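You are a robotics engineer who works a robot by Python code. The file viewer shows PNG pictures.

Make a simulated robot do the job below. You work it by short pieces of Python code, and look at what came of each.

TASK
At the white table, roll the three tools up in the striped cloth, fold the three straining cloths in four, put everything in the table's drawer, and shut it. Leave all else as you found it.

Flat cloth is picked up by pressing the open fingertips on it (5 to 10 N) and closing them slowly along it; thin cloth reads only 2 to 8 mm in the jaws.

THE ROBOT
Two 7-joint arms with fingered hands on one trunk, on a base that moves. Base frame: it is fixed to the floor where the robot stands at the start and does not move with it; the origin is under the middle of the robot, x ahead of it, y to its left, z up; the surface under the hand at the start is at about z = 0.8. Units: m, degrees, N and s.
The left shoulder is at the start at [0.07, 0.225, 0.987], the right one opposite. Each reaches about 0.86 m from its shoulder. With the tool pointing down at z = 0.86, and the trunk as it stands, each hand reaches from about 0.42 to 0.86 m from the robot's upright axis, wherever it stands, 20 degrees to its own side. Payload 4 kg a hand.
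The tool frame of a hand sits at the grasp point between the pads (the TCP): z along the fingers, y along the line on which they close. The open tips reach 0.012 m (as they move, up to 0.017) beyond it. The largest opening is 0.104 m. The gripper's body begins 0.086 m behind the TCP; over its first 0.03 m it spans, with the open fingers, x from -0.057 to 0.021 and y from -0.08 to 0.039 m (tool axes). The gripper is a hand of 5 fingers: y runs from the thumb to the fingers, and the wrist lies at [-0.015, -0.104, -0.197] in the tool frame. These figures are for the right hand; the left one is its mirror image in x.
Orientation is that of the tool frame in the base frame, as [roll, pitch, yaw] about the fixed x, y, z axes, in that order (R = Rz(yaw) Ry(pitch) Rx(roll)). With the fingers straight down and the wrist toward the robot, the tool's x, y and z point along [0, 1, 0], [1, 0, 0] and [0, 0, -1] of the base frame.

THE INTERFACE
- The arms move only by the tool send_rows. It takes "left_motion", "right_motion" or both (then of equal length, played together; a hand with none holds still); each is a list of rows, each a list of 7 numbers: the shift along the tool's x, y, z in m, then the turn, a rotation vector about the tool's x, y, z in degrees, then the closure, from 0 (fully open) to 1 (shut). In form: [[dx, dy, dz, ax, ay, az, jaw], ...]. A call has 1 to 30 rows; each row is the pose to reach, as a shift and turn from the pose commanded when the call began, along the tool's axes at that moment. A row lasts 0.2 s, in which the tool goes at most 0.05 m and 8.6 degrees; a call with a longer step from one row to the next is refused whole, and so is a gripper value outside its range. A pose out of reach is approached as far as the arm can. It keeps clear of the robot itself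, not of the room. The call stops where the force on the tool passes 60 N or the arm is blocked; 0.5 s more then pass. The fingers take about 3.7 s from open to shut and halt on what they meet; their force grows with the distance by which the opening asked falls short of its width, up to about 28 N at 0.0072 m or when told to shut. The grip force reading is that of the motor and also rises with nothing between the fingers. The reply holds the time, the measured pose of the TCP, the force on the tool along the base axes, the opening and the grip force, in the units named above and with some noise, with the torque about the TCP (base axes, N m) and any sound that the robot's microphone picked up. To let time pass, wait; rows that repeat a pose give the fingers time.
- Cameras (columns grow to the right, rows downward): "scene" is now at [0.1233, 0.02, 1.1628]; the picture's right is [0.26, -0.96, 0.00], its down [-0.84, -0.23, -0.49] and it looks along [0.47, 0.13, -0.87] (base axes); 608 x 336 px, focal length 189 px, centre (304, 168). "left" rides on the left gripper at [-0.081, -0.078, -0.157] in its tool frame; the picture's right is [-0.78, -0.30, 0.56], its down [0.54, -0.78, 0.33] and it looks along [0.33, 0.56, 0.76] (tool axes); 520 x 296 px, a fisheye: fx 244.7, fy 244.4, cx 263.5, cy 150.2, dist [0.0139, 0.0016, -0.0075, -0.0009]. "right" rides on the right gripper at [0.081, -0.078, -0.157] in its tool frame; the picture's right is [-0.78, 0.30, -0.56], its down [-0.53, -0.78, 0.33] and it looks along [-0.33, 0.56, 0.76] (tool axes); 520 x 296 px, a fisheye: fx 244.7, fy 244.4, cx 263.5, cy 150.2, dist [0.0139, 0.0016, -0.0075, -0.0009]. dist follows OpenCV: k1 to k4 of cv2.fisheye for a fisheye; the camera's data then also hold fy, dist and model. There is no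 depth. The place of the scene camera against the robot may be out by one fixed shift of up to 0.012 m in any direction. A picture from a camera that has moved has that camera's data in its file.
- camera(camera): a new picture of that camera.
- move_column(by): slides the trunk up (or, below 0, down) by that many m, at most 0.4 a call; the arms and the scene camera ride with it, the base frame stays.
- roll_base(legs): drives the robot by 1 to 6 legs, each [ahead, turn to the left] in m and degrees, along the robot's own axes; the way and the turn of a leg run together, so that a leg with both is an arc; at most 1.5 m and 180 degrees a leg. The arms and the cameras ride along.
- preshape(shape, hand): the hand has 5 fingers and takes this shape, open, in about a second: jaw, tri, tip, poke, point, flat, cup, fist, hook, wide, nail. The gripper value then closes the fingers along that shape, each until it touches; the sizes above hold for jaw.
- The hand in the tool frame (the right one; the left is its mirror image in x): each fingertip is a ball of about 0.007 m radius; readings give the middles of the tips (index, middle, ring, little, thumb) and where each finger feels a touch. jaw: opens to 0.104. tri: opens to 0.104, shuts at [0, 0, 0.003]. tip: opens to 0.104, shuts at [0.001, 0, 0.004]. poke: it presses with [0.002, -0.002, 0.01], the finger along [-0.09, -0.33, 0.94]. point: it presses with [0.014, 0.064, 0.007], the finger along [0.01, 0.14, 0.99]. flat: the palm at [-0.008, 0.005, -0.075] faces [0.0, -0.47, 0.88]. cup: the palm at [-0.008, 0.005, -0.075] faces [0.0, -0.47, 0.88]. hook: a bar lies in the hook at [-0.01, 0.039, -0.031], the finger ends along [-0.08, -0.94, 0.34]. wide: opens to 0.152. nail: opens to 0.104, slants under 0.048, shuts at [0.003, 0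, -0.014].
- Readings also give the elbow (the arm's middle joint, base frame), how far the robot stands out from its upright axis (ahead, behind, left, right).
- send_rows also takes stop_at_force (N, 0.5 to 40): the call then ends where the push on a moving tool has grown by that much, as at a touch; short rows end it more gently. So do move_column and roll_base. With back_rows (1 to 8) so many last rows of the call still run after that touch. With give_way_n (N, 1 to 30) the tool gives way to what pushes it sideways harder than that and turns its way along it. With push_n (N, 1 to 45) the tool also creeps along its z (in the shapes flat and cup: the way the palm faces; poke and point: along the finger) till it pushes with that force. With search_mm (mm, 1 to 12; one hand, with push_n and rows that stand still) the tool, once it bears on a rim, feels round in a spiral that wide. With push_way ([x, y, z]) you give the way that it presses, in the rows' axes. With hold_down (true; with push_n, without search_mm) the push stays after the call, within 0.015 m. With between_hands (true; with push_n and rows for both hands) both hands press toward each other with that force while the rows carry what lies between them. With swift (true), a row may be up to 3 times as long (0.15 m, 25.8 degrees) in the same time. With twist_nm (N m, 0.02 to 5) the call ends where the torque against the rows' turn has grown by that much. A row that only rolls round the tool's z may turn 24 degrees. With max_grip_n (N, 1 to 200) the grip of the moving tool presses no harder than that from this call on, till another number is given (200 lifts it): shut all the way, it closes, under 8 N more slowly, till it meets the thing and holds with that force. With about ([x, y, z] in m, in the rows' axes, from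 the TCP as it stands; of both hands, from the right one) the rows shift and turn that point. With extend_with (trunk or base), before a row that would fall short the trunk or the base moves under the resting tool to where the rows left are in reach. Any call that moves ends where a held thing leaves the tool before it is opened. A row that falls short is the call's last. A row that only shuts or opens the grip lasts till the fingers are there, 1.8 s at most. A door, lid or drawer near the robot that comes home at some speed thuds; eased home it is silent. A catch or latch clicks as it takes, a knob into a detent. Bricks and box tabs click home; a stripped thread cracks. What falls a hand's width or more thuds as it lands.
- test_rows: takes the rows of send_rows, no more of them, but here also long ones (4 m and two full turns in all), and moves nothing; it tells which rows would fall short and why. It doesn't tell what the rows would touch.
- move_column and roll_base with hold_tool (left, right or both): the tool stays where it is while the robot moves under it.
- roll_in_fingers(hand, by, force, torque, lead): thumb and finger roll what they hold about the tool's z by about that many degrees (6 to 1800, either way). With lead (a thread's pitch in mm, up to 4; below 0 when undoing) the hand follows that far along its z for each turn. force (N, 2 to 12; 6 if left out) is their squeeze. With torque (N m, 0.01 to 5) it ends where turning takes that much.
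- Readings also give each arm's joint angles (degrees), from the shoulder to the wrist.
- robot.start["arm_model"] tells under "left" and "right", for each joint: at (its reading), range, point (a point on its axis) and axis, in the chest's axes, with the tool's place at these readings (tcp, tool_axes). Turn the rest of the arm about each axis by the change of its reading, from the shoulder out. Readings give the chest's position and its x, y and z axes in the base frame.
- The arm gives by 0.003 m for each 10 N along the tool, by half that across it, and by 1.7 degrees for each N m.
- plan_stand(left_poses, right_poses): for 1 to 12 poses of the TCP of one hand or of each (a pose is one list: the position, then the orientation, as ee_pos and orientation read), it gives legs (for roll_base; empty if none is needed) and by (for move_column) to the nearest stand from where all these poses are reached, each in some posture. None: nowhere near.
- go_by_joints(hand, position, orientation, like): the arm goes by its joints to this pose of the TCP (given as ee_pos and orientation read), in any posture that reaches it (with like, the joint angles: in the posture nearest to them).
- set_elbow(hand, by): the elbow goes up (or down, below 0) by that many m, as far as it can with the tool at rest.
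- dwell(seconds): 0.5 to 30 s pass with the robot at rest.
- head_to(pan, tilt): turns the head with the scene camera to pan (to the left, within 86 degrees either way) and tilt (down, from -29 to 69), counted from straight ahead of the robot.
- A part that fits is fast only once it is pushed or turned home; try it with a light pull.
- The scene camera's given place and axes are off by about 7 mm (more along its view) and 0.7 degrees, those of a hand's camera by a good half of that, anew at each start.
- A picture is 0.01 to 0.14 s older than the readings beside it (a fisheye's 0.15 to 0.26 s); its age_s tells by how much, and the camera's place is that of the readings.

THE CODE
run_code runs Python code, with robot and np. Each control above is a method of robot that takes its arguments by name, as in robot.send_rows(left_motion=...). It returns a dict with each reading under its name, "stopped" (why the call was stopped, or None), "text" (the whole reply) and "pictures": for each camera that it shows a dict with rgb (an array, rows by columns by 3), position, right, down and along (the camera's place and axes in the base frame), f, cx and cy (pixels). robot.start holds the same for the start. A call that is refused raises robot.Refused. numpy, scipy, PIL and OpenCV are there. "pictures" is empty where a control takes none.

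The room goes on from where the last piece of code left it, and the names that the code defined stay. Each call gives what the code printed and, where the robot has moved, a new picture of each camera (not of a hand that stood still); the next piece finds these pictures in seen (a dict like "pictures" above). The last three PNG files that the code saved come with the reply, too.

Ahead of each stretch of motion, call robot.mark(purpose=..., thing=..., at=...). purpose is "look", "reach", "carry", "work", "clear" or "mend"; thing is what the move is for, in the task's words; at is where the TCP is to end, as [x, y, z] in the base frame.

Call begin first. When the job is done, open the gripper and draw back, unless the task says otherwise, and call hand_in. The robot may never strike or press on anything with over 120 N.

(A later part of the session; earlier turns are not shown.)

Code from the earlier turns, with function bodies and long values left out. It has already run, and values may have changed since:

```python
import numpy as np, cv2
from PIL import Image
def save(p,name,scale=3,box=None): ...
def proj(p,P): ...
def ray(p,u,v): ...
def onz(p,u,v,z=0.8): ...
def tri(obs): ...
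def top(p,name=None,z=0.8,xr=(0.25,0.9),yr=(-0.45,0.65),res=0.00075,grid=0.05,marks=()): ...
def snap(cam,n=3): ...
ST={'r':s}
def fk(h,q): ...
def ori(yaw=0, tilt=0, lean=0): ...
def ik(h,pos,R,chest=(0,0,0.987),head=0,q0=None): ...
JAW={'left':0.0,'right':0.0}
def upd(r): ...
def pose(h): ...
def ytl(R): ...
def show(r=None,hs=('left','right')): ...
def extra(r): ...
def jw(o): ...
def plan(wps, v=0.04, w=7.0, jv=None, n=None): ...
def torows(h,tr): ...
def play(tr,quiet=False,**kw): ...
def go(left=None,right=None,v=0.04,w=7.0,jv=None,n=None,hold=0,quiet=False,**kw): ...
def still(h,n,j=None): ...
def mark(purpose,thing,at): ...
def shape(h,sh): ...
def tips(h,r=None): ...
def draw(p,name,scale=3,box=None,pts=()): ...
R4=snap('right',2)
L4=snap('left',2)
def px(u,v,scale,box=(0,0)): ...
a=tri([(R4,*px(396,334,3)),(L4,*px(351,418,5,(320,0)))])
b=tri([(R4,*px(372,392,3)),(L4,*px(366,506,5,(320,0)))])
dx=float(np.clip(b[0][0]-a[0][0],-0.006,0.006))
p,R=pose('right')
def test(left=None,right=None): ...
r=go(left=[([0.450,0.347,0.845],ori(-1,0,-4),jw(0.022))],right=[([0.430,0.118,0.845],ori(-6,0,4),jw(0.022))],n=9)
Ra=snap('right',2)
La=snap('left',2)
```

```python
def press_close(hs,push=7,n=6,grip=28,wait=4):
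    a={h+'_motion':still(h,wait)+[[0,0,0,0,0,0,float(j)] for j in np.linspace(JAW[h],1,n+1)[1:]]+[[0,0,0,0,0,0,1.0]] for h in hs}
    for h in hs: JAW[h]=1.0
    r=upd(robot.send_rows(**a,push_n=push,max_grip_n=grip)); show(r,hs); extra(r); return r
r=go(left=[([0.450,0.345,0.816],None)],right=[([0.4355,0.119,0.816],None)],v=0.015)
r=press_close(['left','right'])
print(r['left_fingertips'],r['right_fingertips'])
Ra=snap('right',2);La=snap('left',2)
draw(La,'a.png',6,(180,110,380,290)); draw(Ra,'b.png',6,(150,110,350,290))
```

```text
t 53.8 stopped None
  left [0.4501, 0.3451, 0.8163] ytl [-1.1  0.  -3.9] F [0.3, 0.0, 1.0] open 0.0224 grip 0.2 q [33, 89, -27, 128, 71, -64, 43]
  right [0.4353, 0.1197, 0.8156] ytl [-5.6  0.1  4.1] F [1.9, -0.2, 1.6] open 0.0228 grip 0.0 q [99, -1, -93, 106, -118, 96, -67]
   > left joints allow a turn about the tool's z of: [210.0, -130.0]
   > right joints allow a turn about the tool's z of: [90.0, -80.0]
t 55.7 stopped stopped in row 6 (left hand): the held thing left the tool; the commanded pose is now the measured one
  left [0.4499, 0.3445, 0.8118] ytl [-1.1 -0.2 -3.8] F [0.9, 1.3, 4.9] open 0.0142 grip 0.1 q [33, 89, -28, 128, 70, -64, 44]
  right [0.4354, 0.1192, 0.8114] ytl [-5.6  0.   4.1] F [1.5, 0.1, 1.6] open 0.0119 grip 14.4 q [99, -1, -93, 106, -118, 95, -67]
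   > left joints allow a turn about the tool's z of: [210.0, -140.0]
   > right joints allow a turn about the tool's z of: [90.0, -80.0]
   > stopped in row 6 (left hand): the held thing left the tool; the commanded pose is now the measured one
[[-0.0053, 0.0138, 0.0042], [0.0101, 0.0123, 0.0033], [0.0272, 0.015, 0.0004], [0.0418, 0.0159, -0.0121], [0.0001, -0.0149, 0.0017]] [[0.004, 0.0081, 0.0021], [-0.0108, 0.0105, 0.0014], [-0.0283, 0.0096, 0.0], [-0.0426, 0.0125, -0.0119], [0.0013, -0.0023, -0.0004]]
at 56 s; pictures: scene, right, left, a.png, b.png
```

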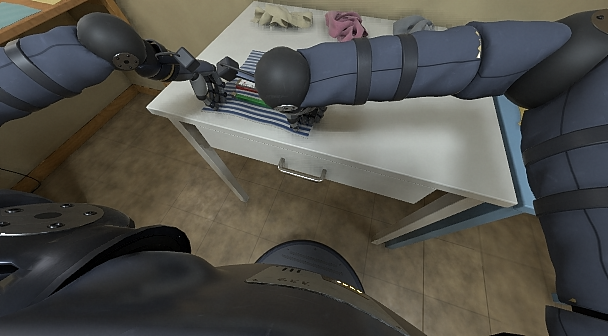

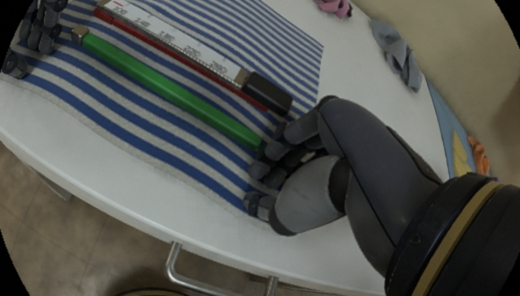

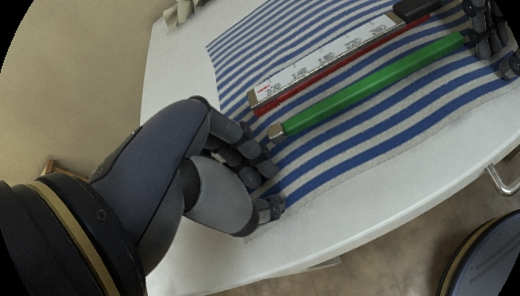

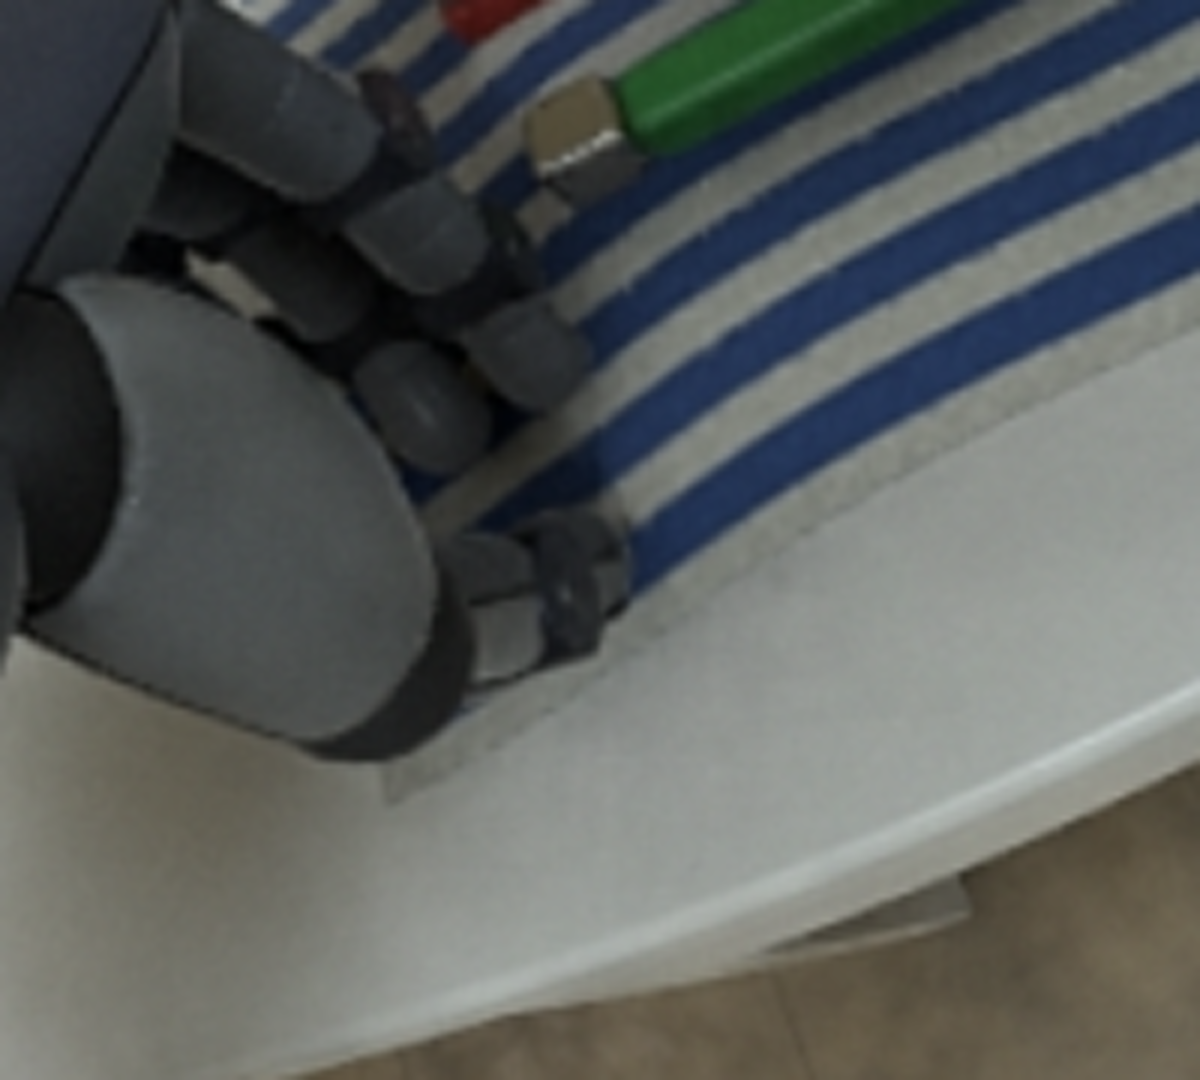

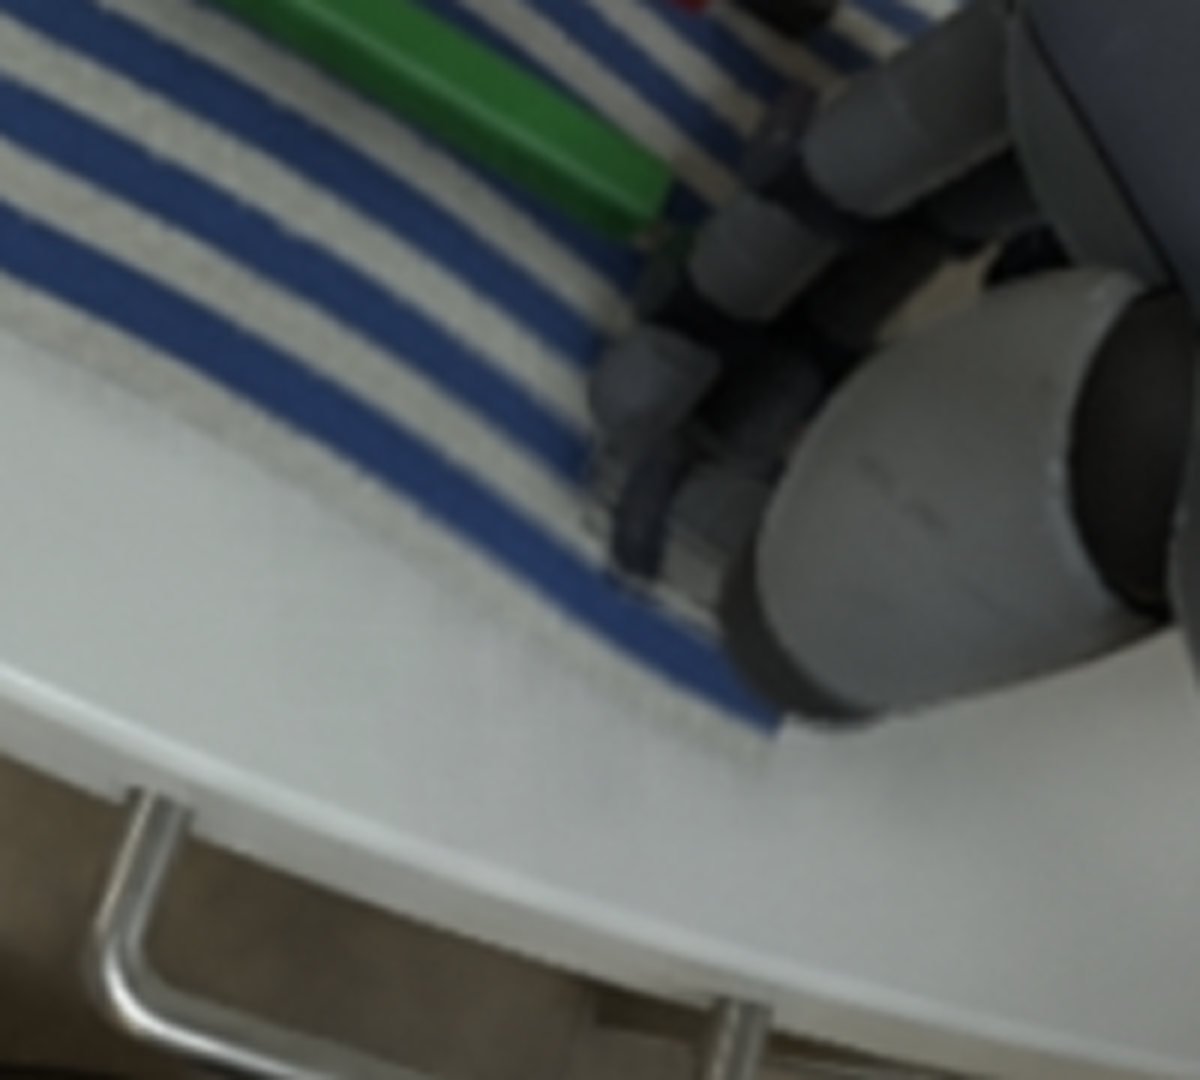

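```python
print(r['text'])
rr=robot.camera(camera='right'); print(rr['text'])
r=upd(robot.dwell(seconds=0.5)); print(r['text'])
```

```text
t: 55.7
left_ee_pos: [0.4499, 0.3445, 0.8118]
left_orientation: [179.8, 3.8, 88.9]
left_wrist_force: [0.9, 1.3, 4.9]
left_mean force: [1.7, 1.12, 3.23]
left_torque: [-0.03, 0.35, -0.13]
left_opening: 0.0142
left_grasp_force: 0.1
left_shape: jaw
left_fingertips: [[-0.0053, 0.0138, 0.0042], [0.0101, 0.0123, 0.0033], [0.0272, 0.015, 0.0004], [0.0418, 0.0159, -0.0121], [0.0001, -0.0149, 0.0017]]
left_joint angles: [32.6, 88.7, -27.7, 128.5, 70.5, -63.6, 43.7]
left_elbow: [0.094, 0.555, 0.983]
right_ee_pos: [0.4354, 0.1192, 0.8114]
right_orientation: [-180.0, -4.1, 84.4]
right_wrist_force: [1.5, 0.1, 1.6]
right_mean force: [1.95, 0.09, 2.9]
right_torque: [-0.23, 0.11, 0.09]
right_opening: 0.0119
right_grasp_force: 14.4
right_shape: jaw
right_fingertips: [[0.004, 0.0081, 0.0021], [-0.0108, 0.0105, 0.0014], [-0.0283, 0.0096, 0.0], [-0.0426, 0.0125, -0.0119], [0.0013, -0.0023, -0.0004]]
right_joint angles: [98.6, -0.6, -93.3, 106.3, -118.3, 95.3, -66.6]
right_elbow: [0.396, -0.201, 1.035]
left joints allow a turn about the tool's z of: [210.0, -140.0]
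right joints allow a turn about the tool's z of: [90.0, -80.0]
trunk travel left (down, up): [-0.482, 0.458]
robot x, y, heading: [0.0021, 0.0006, -0.0]
stands out: [0.5, 0.27, 0.62, 0.31]
chest position: [-0.0002, -0.0, 0.9869]
chest axes: [[1.0, 0.0, 0.0003], [0.0, 1.0, 0.0001], [-0.0003, -0.0001, 1.0]]
head pan, tilt: [15.2, 60.7]
stopped in row 6 (left hand): the held thing left the tool; the commanded pose is now the measured one
taken
t: 56.8
left_ee_pos: [0.4494, 0.3445, 0.8128]
left_orientation: [179.8, 3.8, 88.9]
left_wrist_force: [1.6, 1.4, 4.7]
left_mean force: [1.67, 1.34, 4.66]
left_torque: [-0.05, 0.45, -0.16]
left_opening: 0.0158
left_grasp_force: 0.1
left_shape: jaw
left_fingertips: [[-0.0053, 0.0138, 0.0042], [0.0113, 0.0138, 0.0044], [0.028, 0.0145, 0.0009], [0.0418, 0.0159, -0.0121], [0.0005, -0.0165, 0.0032]]
left_joint angles: [32.6, 88.8, -27.7, 128.6, 70.5, -63.6, 43.8]
left_elbow: [0.094, 0.555, 0.983]
right_ee_pos: [0.435, 0.1193, 0.8128]
right_orientation: [-180.0, -4.2, 84.4]
right_wrist_force: [0.2, 0.6, 4.7]
right_mean force: [0.58, 0.55, 4.59]
right_torque: [-0.27, 0.08, 0.13]
right_opening: 0.0142
right_grasp_force: 0.0
right_shape: jaw
right_fingertips: [[0.0058, 0.0152, 0.004], [-0.0112, 0.0136, 0.0036], [-0.0274, 0.0149, 0.0007], [-0.0429, 0.017, -0.0125], [0.0001, -0.0148, 0.0021]]
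right_joint angles: [98.6, -0.6, -93.2, 106.2, -118.2, 95.3, -66.7]
right_elbow: [0.396, -0.202, 1.036]
trunk travel left (down, up): [-0.482, 0.458]
robot x, y, heading: [0.0021, 0.0006, -0.0]
stands out: [0.5, 0.27, 0.62, 0.31]
chest position: [-0.0007, 0.0, 0.987]
chest axes: [[1.0, 0.0, 0.0008], [0.0, 1.0, 0.0001], [-0.0008, -0.0001, 1.0]]
head pan, tilt: [15.2, 60.7]
at 57 s; pictures: scene
```

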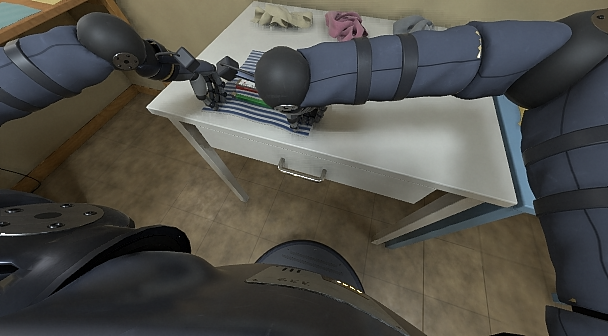

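```python
JAW['left']=JAW['right']=jw(0.0147)
Ra=snap('right',2);La=snap('left',2)
def pair(name,ims):
    Image.fromarray(np.hstack(ims)).save(name)
def crop(p,box,scale): return cv2.resize(np.ascontiguousarray(p['rgb'][box[1]:box[3],box[0]:box[2]]),None,fx=scale,fy=scale,interpolation=cv2.INTER_CUBIC)
def hands(name,sc=4):
    La=snap('left',2);Ra=snap('right',2)
    pair(name,[crop(La,(180,100,380,290),sc),crop(Ra,(145,100,345,290),sc)]); return La,Ra
hands('a.png')
r=press_close(['left','right'],push=7,n=4,wait=3)
hands('b.png')
print(r['left_fingertips'],r['right_fingertips'])
```

```text
t 58.5 stopped stopped in row 5 (left hand): the held thing left the tool; the commanded pose is now the measured one
  left [0.4501, 0.3449, 0.8101] ytl [-1.2 -0.3 -3.7] F [-0.2, 0.8, 3.7] open 0.0079 grip 25.1 q [32, 89, -28, 129, 70, -63, 44]
  right [0.4363, 0.1194, 0.8108] ytl [-5.6  0.1  4.1] F [0.9, 0.6, 1.9] open 0.0083 grip 22.2 q [99, -1, -93, 106, -118, 95, -67]
   > left joints allow a turn about the tool's z of: [210.0, -130.0]
   > right joints allow a turn about the tool's z of: [90.0, -80.0]
   > stopped in row 5 (left hand): the held thing left the tool; the commanded pose is now the measured one
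[[-0.0058, 0.0068, 0.0022], [0.0111, 0.0068, 0.0019], [0.0276, 0.0073, 0.0004], [0.0418, 0.009, -0.0118], [-0.0002, 0.0012, -0.0009]] [[0.0049, 0.0074, 0.0031], [-0.0104, 0.0069, 0.0019], [-0.0286, 0.0073, 0.0005], [-0.0419, 0.0095, -0.0119], [0.0007, -0.0005, -0.0008]]
at 60 s; pictures: scene, right, left, a.png, b.png
```

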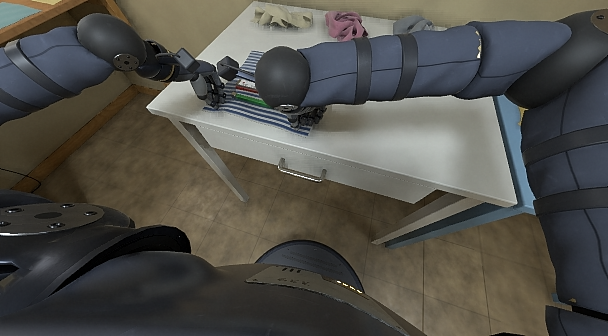

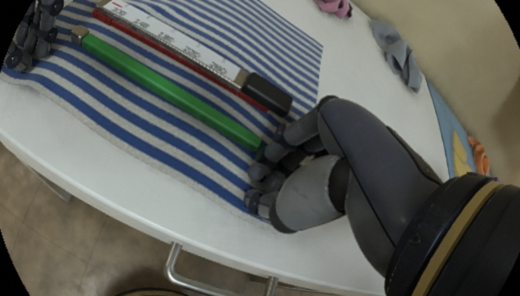

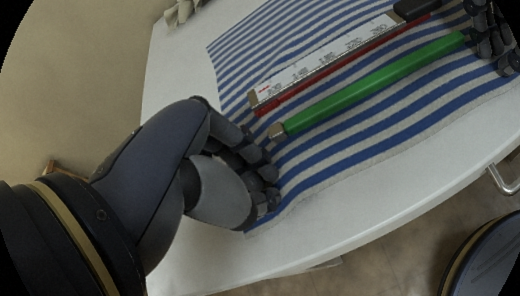

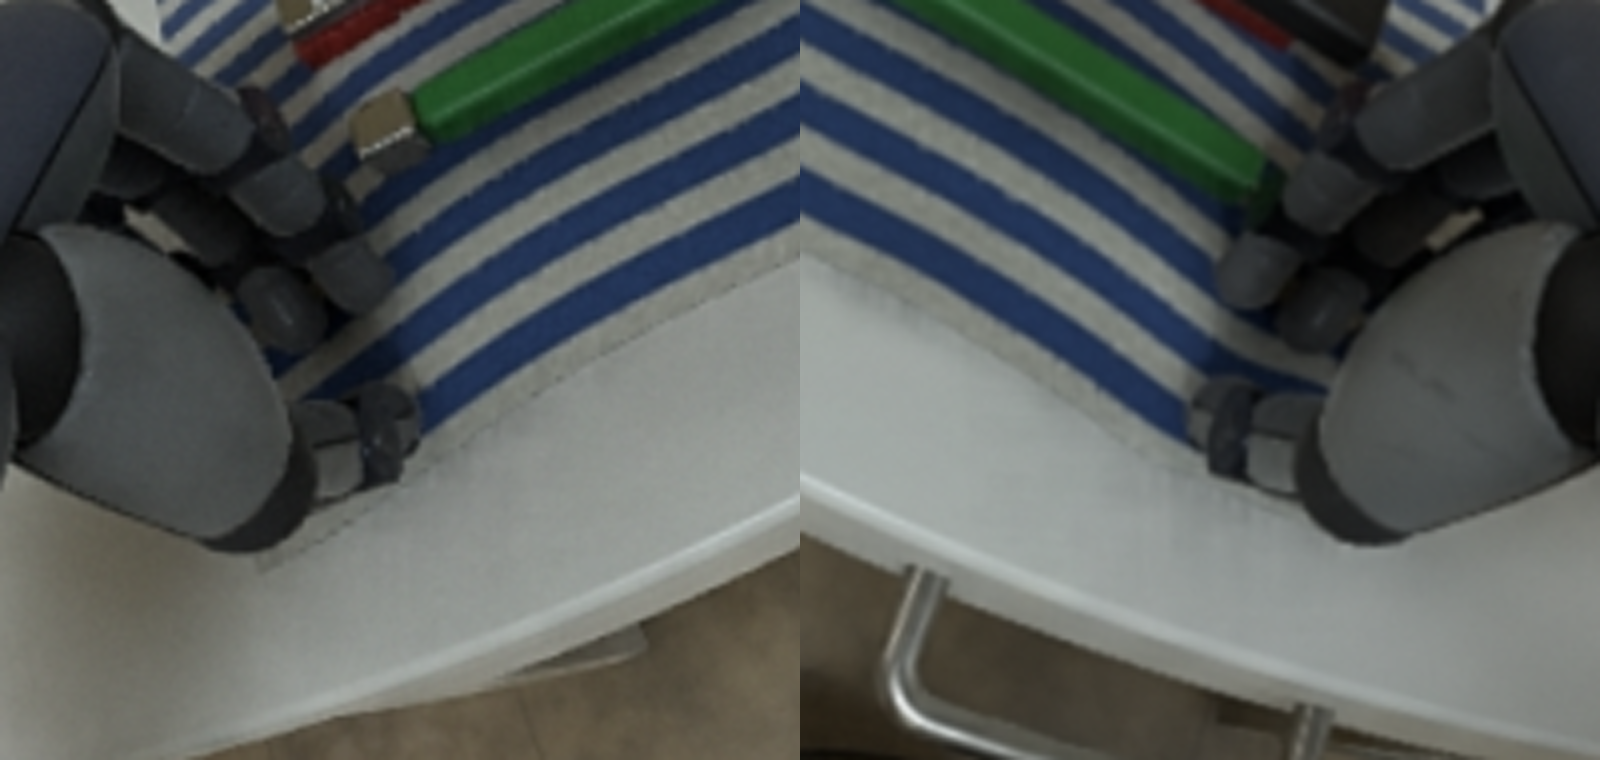

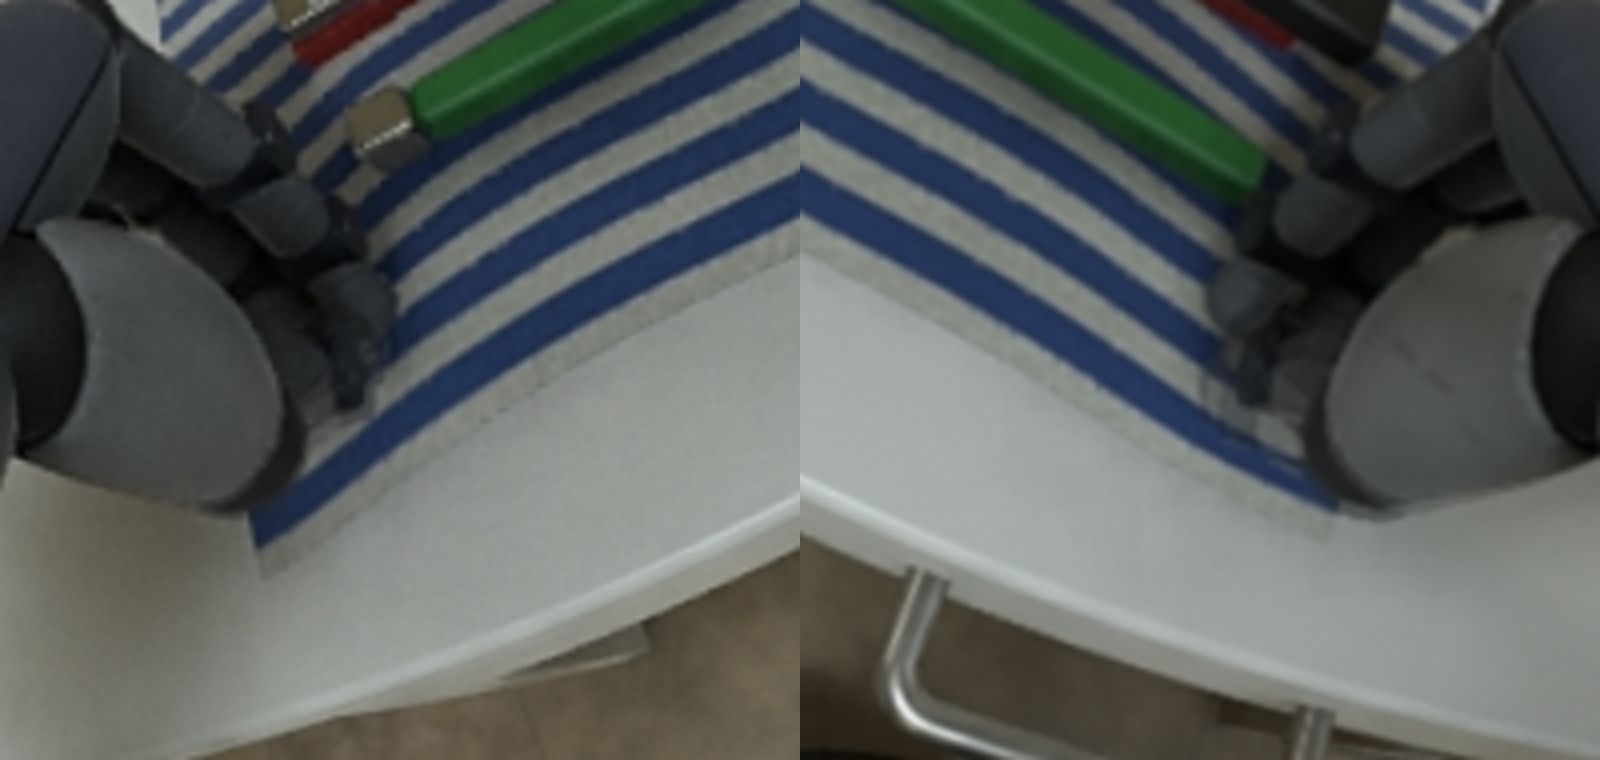

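```python
JAW['left']=JAW['right']=jw(0.008)
mark('mend','striped cloth',[0.457,0.35,0.813])
r=go(left=[([0.450,0.346,0.818],None,jw(0.012)),([0.458,0.350,0.818],ori(-1,-2,-2),jw(0.04))],right=[([0.436,0.119,0.818],None,jw(0.012)),([0.444,0.117,0.818],ori(-5,-2,2),jw(0.04))],n=6)
r=upd(robot.send_rows(left_motion=still('left',9),right_motion=still('right',9),push_n=8)); show(r); extra(r)
print(r['left_fingertips'],r['right_fingertips'],r.get('left_mean force'),r.get('right_mean force'))
def hands(name,sc=4):
    La=snap('left',1);Ra=snap('right',1)
    pair(name,[crop(La,(180,100,380,290),sc),crop(Ra,(145,100,345,290),sc)]); return La,Ra
hands('a.png');
```

```text
t 61.1 stopped None
  left [0.4579, 0.3499, 0.8177] ytl [-1.2 -1.7 -2.2] F [-1.2, 0.3, 0.8] open 0.0386 grip 0.1 q [33, 88, -27, 128, 69, -64, 43]
  right [0.4443, 0.1175, 0.8182] ytl [-5.1 -2.1  2.2] F [0.5, 0.7, 0.4] open 0.0363 grip 0.1 q [100, -1, -94, 105, -118, 96, -68]
   > left joints allow a turn about the tool's z of: [210.0, -130.0]
   > right joints allow a turn about the tool's z of: [80.0, -80.0]
t 63.5 stopped None
  left [0.4577, 0.3502, 0.8128] ytl [-0.9 -1.8 -2.1] F [1.9, 1.4, 6.5] open 0.0403 grip 0.0 q [32, 88, -28, 128, 68, -64, 44]
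  right [0.4444, 0.1171, 0.8134] ytl [-5.1 -2.   2.1] F [2.7, -0.4, 10.4] open 0.0389 grip 0.0 q [100, -1, -94, 105, -119, 96, -68]
   > left joints allow a turn about the tool's z of: [210.0, -120.0]
   > right joints allow a turn about the tool's z of: [80.0, -80.0]
[[-0.0066, 0.0269, 0.0044], [0.0109, 0.0271, 0.004], [0.0283, 0.0272, 0.0007], [0.0427, 0.0304, -0.0122], [-0.0006, -0.0271, 0.003]] [[0.0066, 0.0272, 0.004], [-0.0111, 0.0269, 0.0034], [-0.0273, 0.0272, -0.0005], [-0.0433, 0.0292, -0.0118], [-0.0003, -0.0266, 0.0033]] [0.99, 1.77, 5.69] [1.62, -0.23, 6.32]
at 63 s; pictures: scene, right, left, a.png
```

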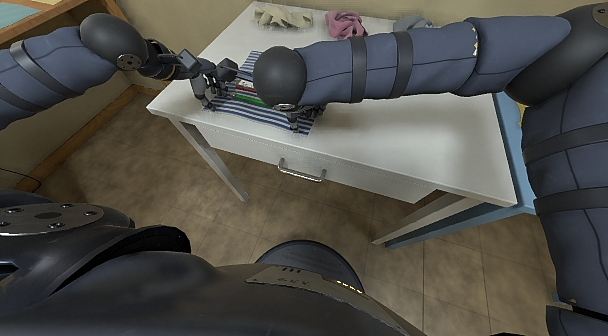

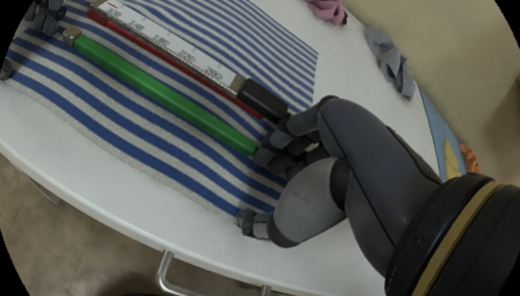

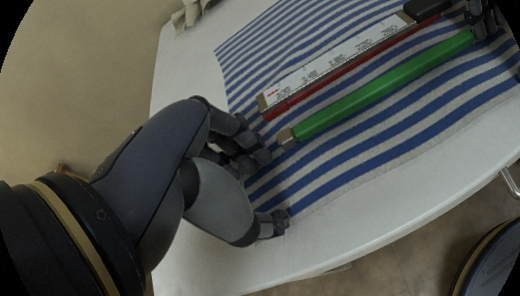

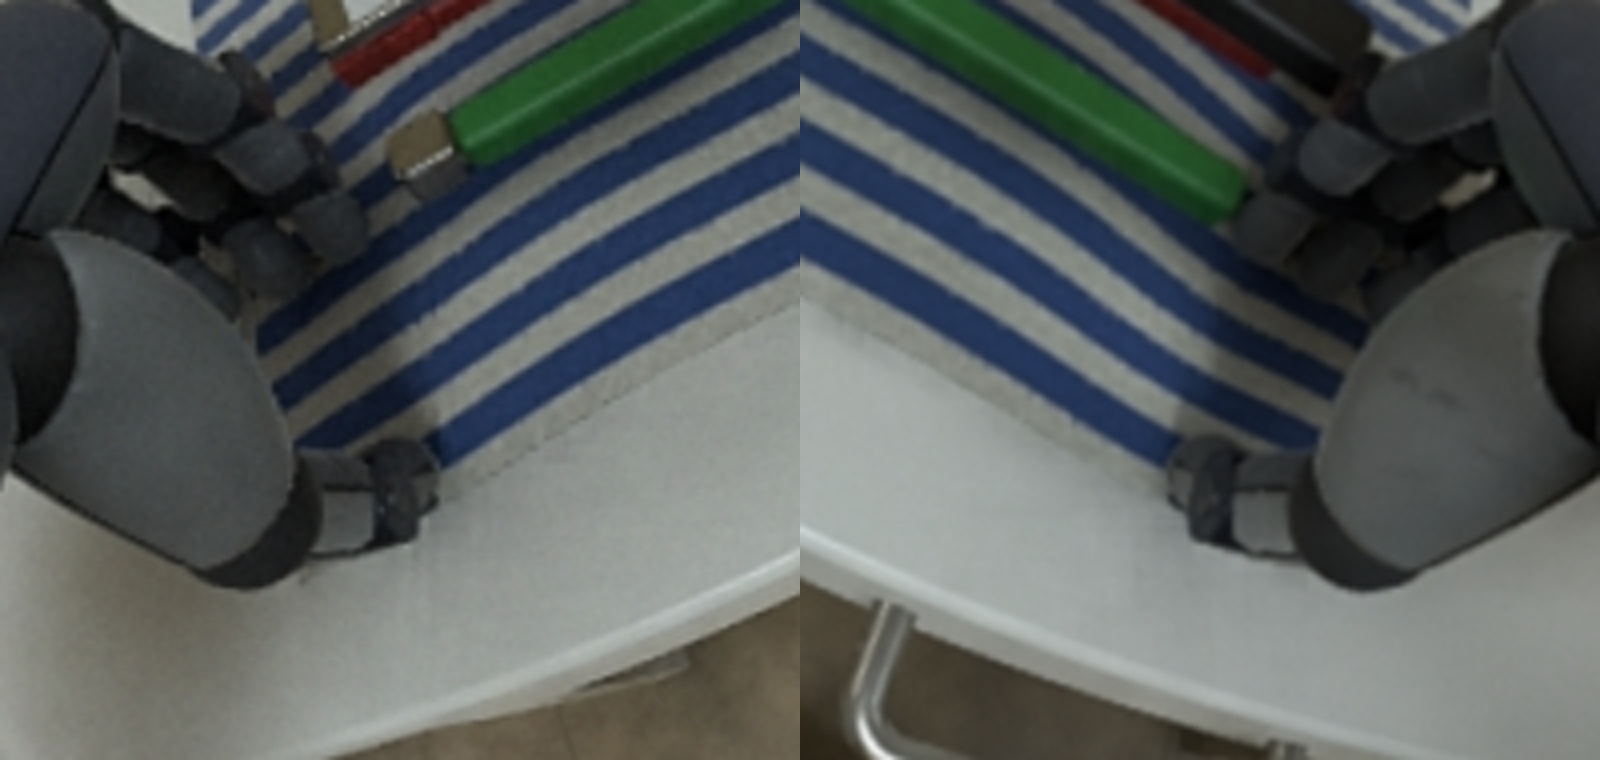

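```python
mark('work','striped cloth',[0.457,0.35,0.813])
r=upd(robot.send_rows(left_motion=still('left',2,1.0),right_motion=still('right',2,1.0),push_n=8,max_grip_n=200)); show(r); extra(r)
print(r['left_fingertips'],r['right_fingertips'],r.get('left_mean force'),r.get('right_mean force'))
hands('a.png');
```

```text
t 66.0 stopped None
  left [0.4579, 0.3487, 0.8116] ytl [-1.  -2.1 -2.1] F [0.8, -0.2, 4.3] open 0.0 grip 27.7 q [32, 88, -28, 128, 67, -64, 44]
  right [0.4443, 0.1172, 0.8117] ytl [-5.1 -2.3  2. ] F [0.2, 1.7, 5.3] open 0.0 grip 27.7 q [100, -2, -95, 105, -119, 96, -68]
   > left joints allow a turn about the tool's z of: [210.0, -120.0]
   > right joints allow a turn about the tool's z of: [80.0, -80.0]
[[-0.0053, 0.0013, 0.0032], [0.0102, -0.002, 0.0026], [0.0279, 0.0001, 0.0011], [0.0436, 0.0016, -0.0116], [0.0012, -0.0027, 0.0011]] [[0.0069, 0.0018, 0.0042], [-0.0113, -0.0029, 0.0034], [-0.0275, -0.0005, 0.0006], [-0.0427, 0.0014, -0.0117], [-0.0019, 0.0024, 0.0024]] [0.76, 0.43, 4.83] [-0.1, 1.7, 5.01]
at 66 s; pictures: scene, right, left, a.png
```

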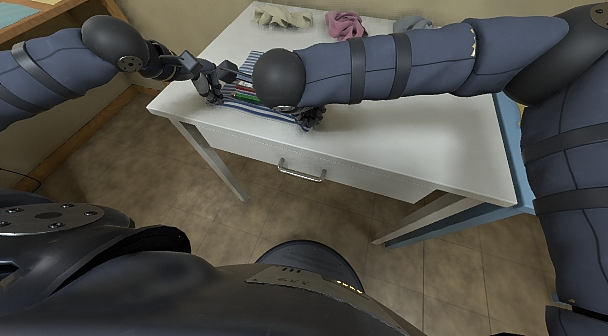

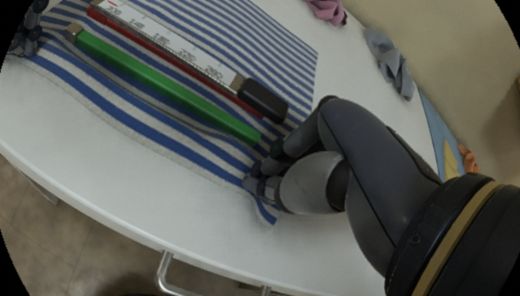

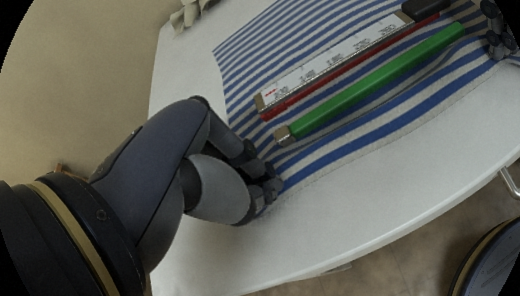

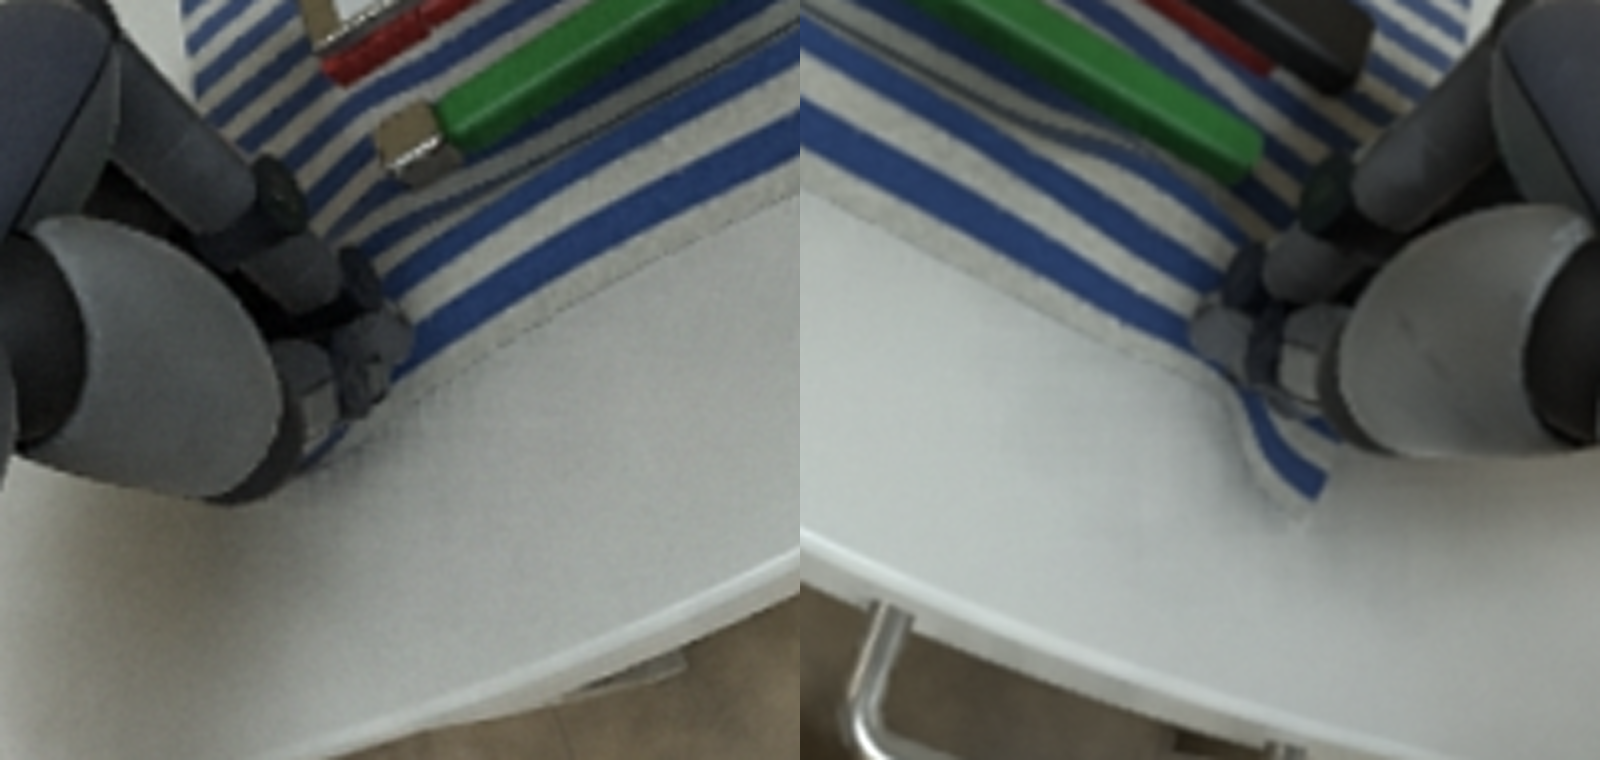

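```python
mark('work','striped cloth',[0.55,0.345,0.84])
r=go(left=[([0.466,0.348,0.842],ori(-2,0,-3))],right=[([0.453,0.118,0.842],ori(-4,0,3))],v=0.012)
La,Ra=hands('a.png')
draw(La,'b.png',3); draw(Ra,'c.png',3)
```

```text
t 68.0 stopped None
  left [0.4662, 0.3491, 0.8389] ytl [-1.9  0.2 -2.8] F [-0.4, -0.4, -2.2] open 0.0 grip 3.2 q [38, 82, -25, 124, 72, -74, 38]
  right [0.4536, 0.1181, 0.8386] ytl [-4.1  0.2  2.8] F [0.5, 0.1, 0.1] open 0.0 grip 2.5 q [101, 0, -91, 103, -115, 94, -73]
   > left joints allow a turn about the tool's z of: [200.0, -140.0]
   > right joints allow a turn about the tool's z of: [80.0, -80.0]
at 68 s; pictures: scene, right, left, a.png, b.png, c.png
```

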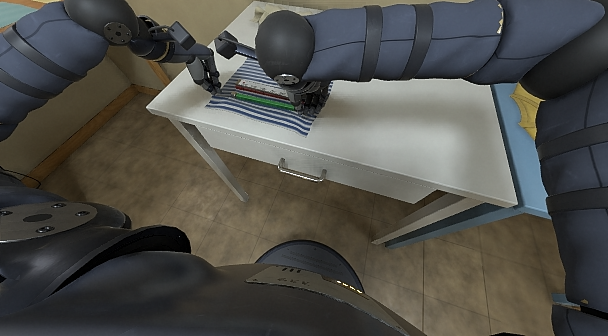

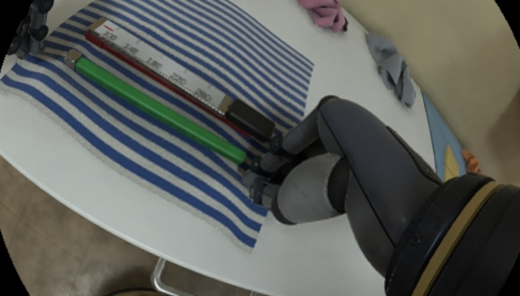

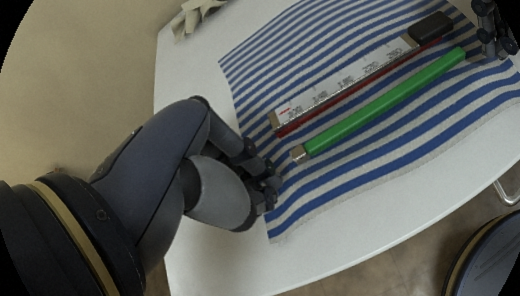

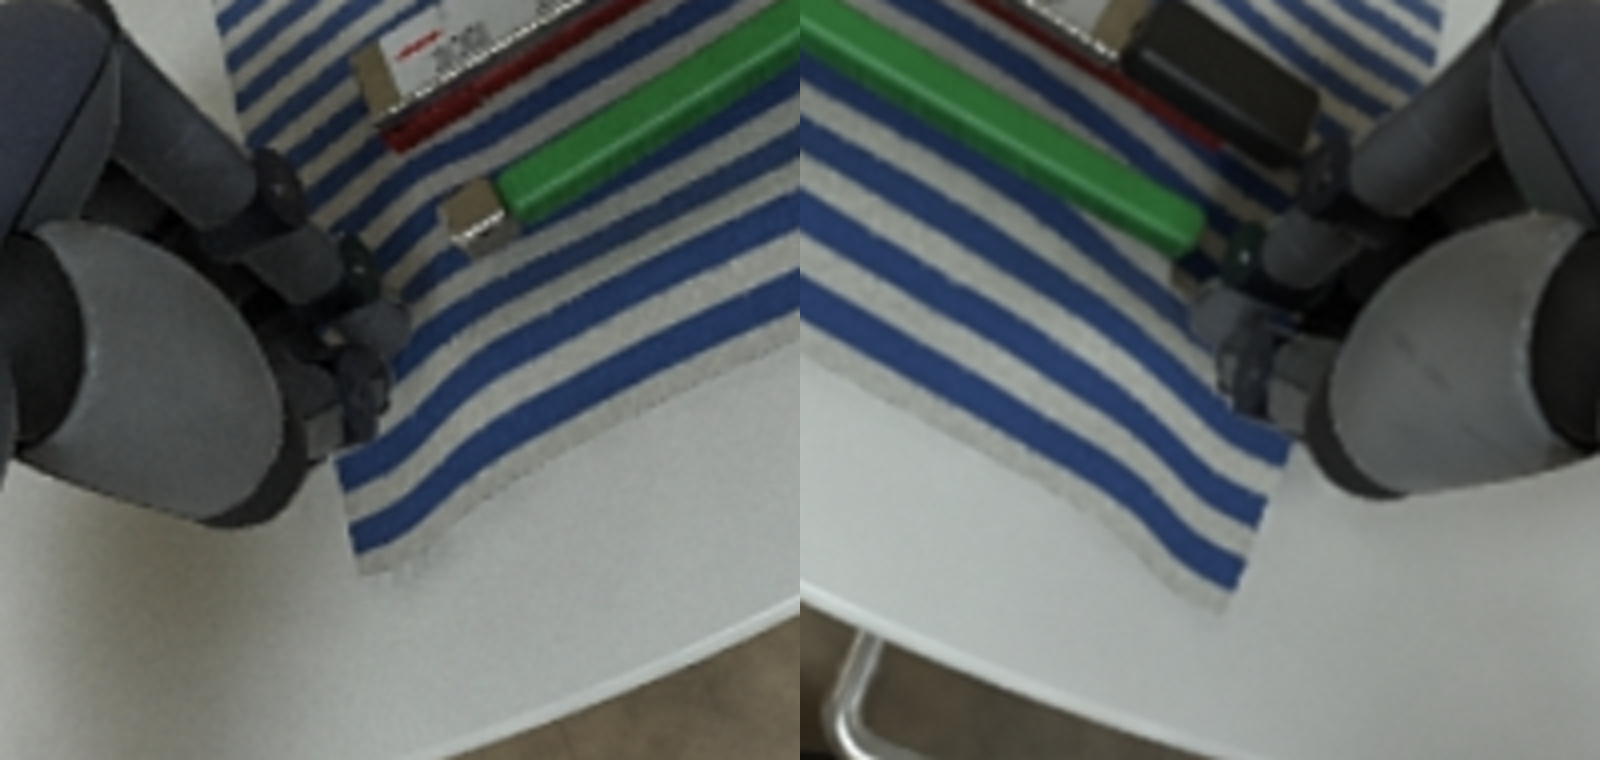

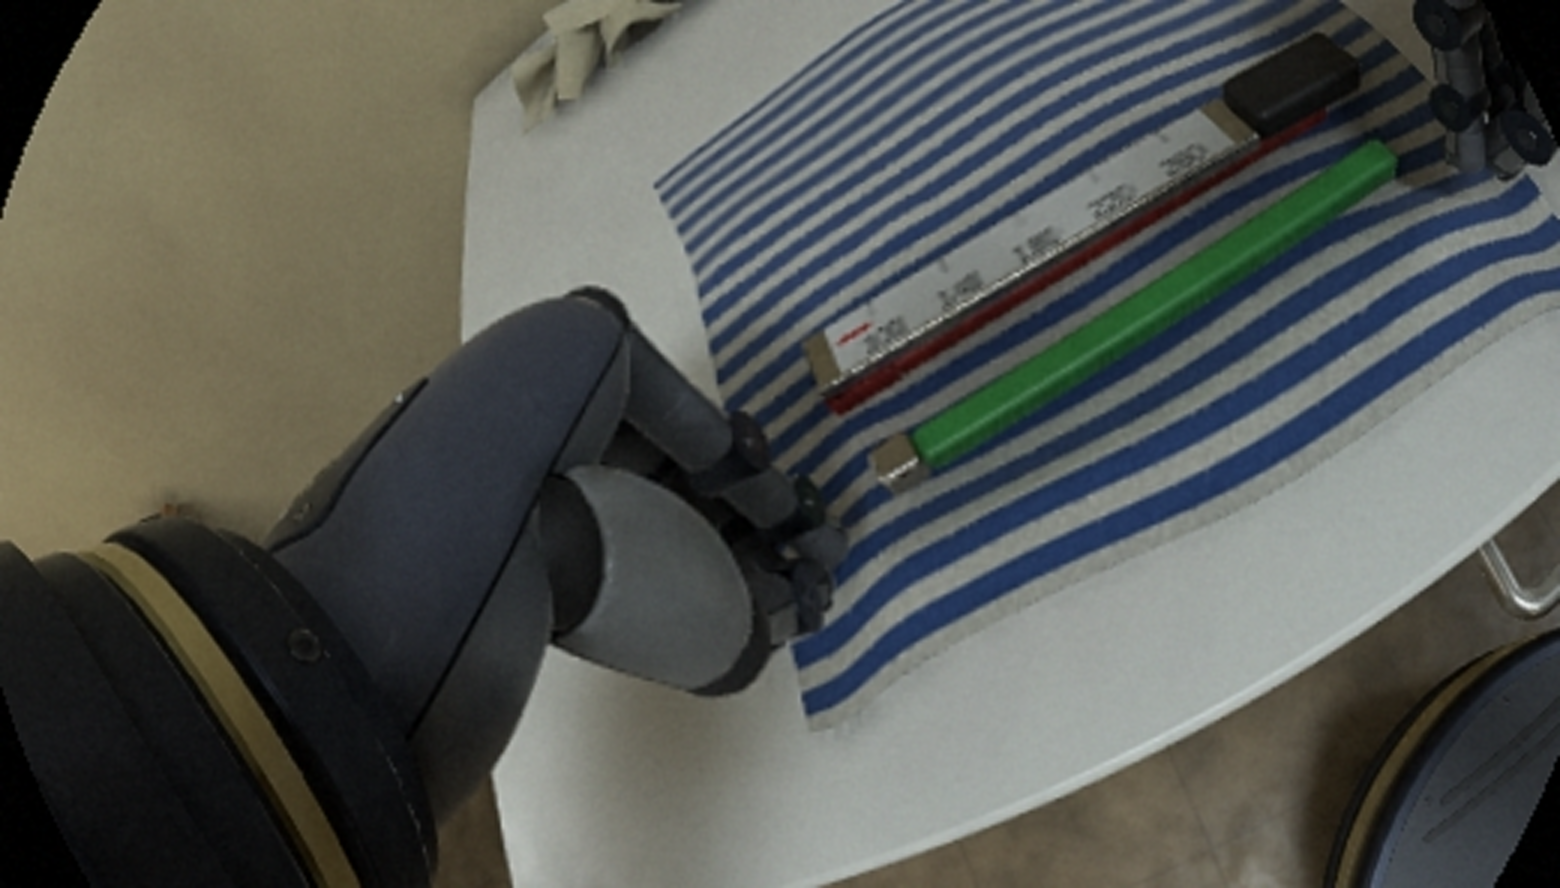

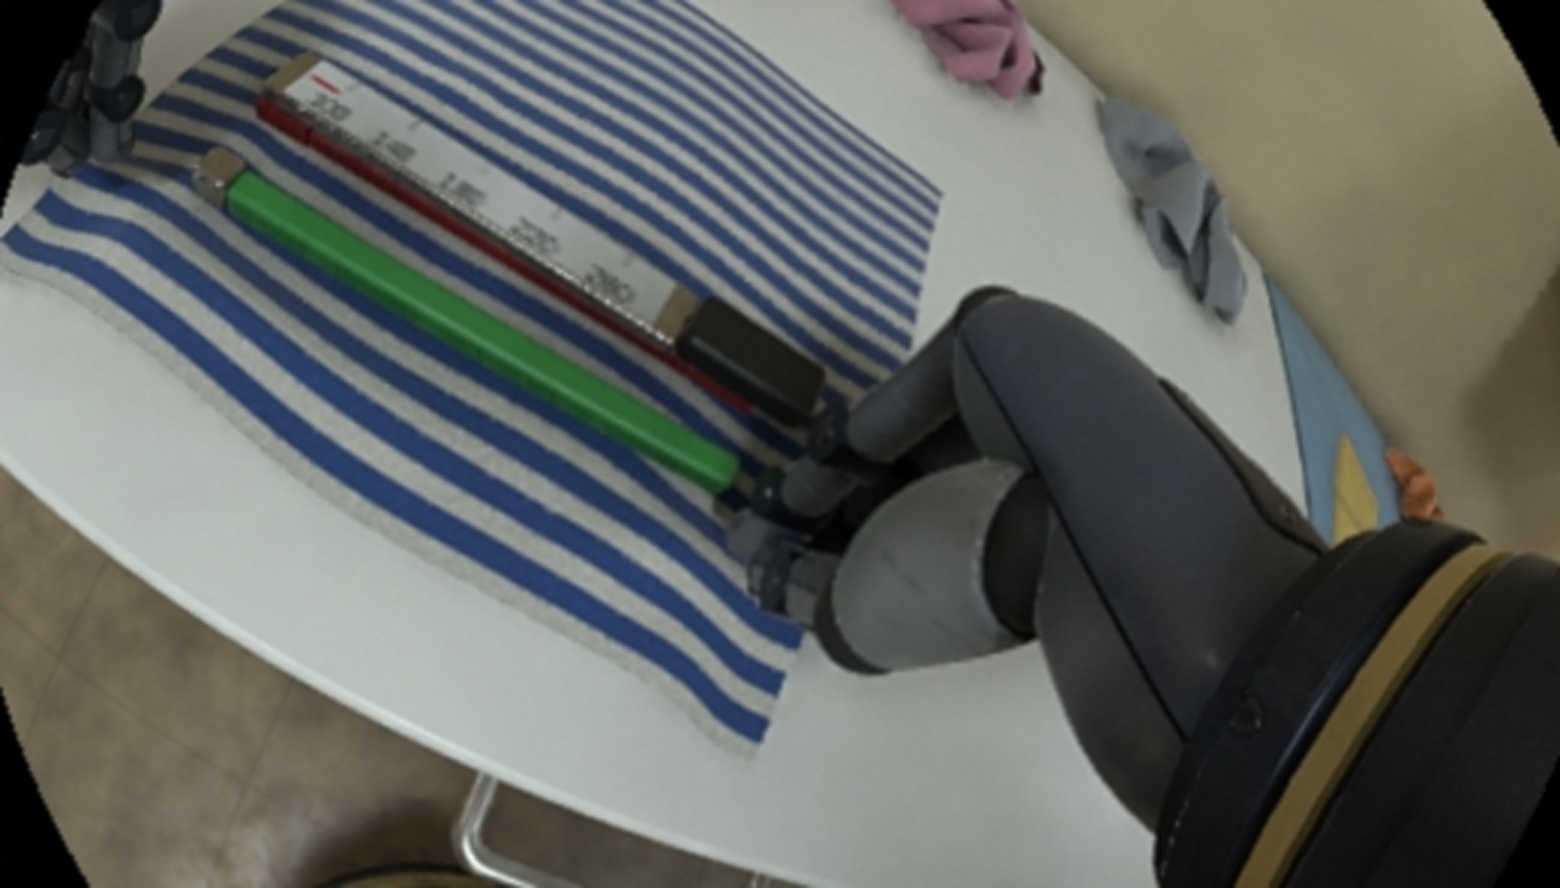

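```python
def fix(cam,p):
    p=dict(p)
    if cam=='scene':
        p['position']=p['position']+np.array([0.003,0.003,0])
    else:
        sg=1 if cam=='right' else -1
        ty=0.30*sg*p['right']-0.78*p['down']+0.56*p['along']
        p['position']=p['position']-0.0045*ty
    return p
def snap(cam,n=2):
    ps=[robot.camera(camera=cam)['pictures'][cam] for _ in range(n)]
    p=dict(ps[-1]); p['rgb']=np.clip(np.mean([q['rgb'].astype(float) for q in ps],0)+.5,0,255).astype(np.uint8); return fix(cam,p)
La=snap('left');Ra=snap('right')
top(La,'a.png',z=0.802,xr=(0.37,0.57),yr=(0.05,0.42),res=0.0003,grid=0.025,marks=np.r_[tips('left'),tips('right')])
top(Ra,'b.png',z=0.802,xr=(0.37,0.57),yr=(0.05,0.42),res=0.0003,grid=0.025,marks=np.r_[tips('left'),tips('right')])
print(ST['r']['left_fingertips'],ST['r']['right_fingertips'])
```

```text
[[-0.0068, 0.0027, 0.0033], [0.0125, 0.0032, 0.004], [0.0283, 0.0038, 0.0008], [0.0422, 0.0066, -0.0119], [0.0012, -0.0061, 0.001]] [[0.0078, 0.0047, 0.0048], [-0.0121, 0.0015, 0.0043], [-0.0274, 0.0029, 0.0015], [-0.042, 0.0053, -0.0114], [-0.0009, -0.0019, 0.0011]]
at 68 s; pictures: a.png, b.png
```

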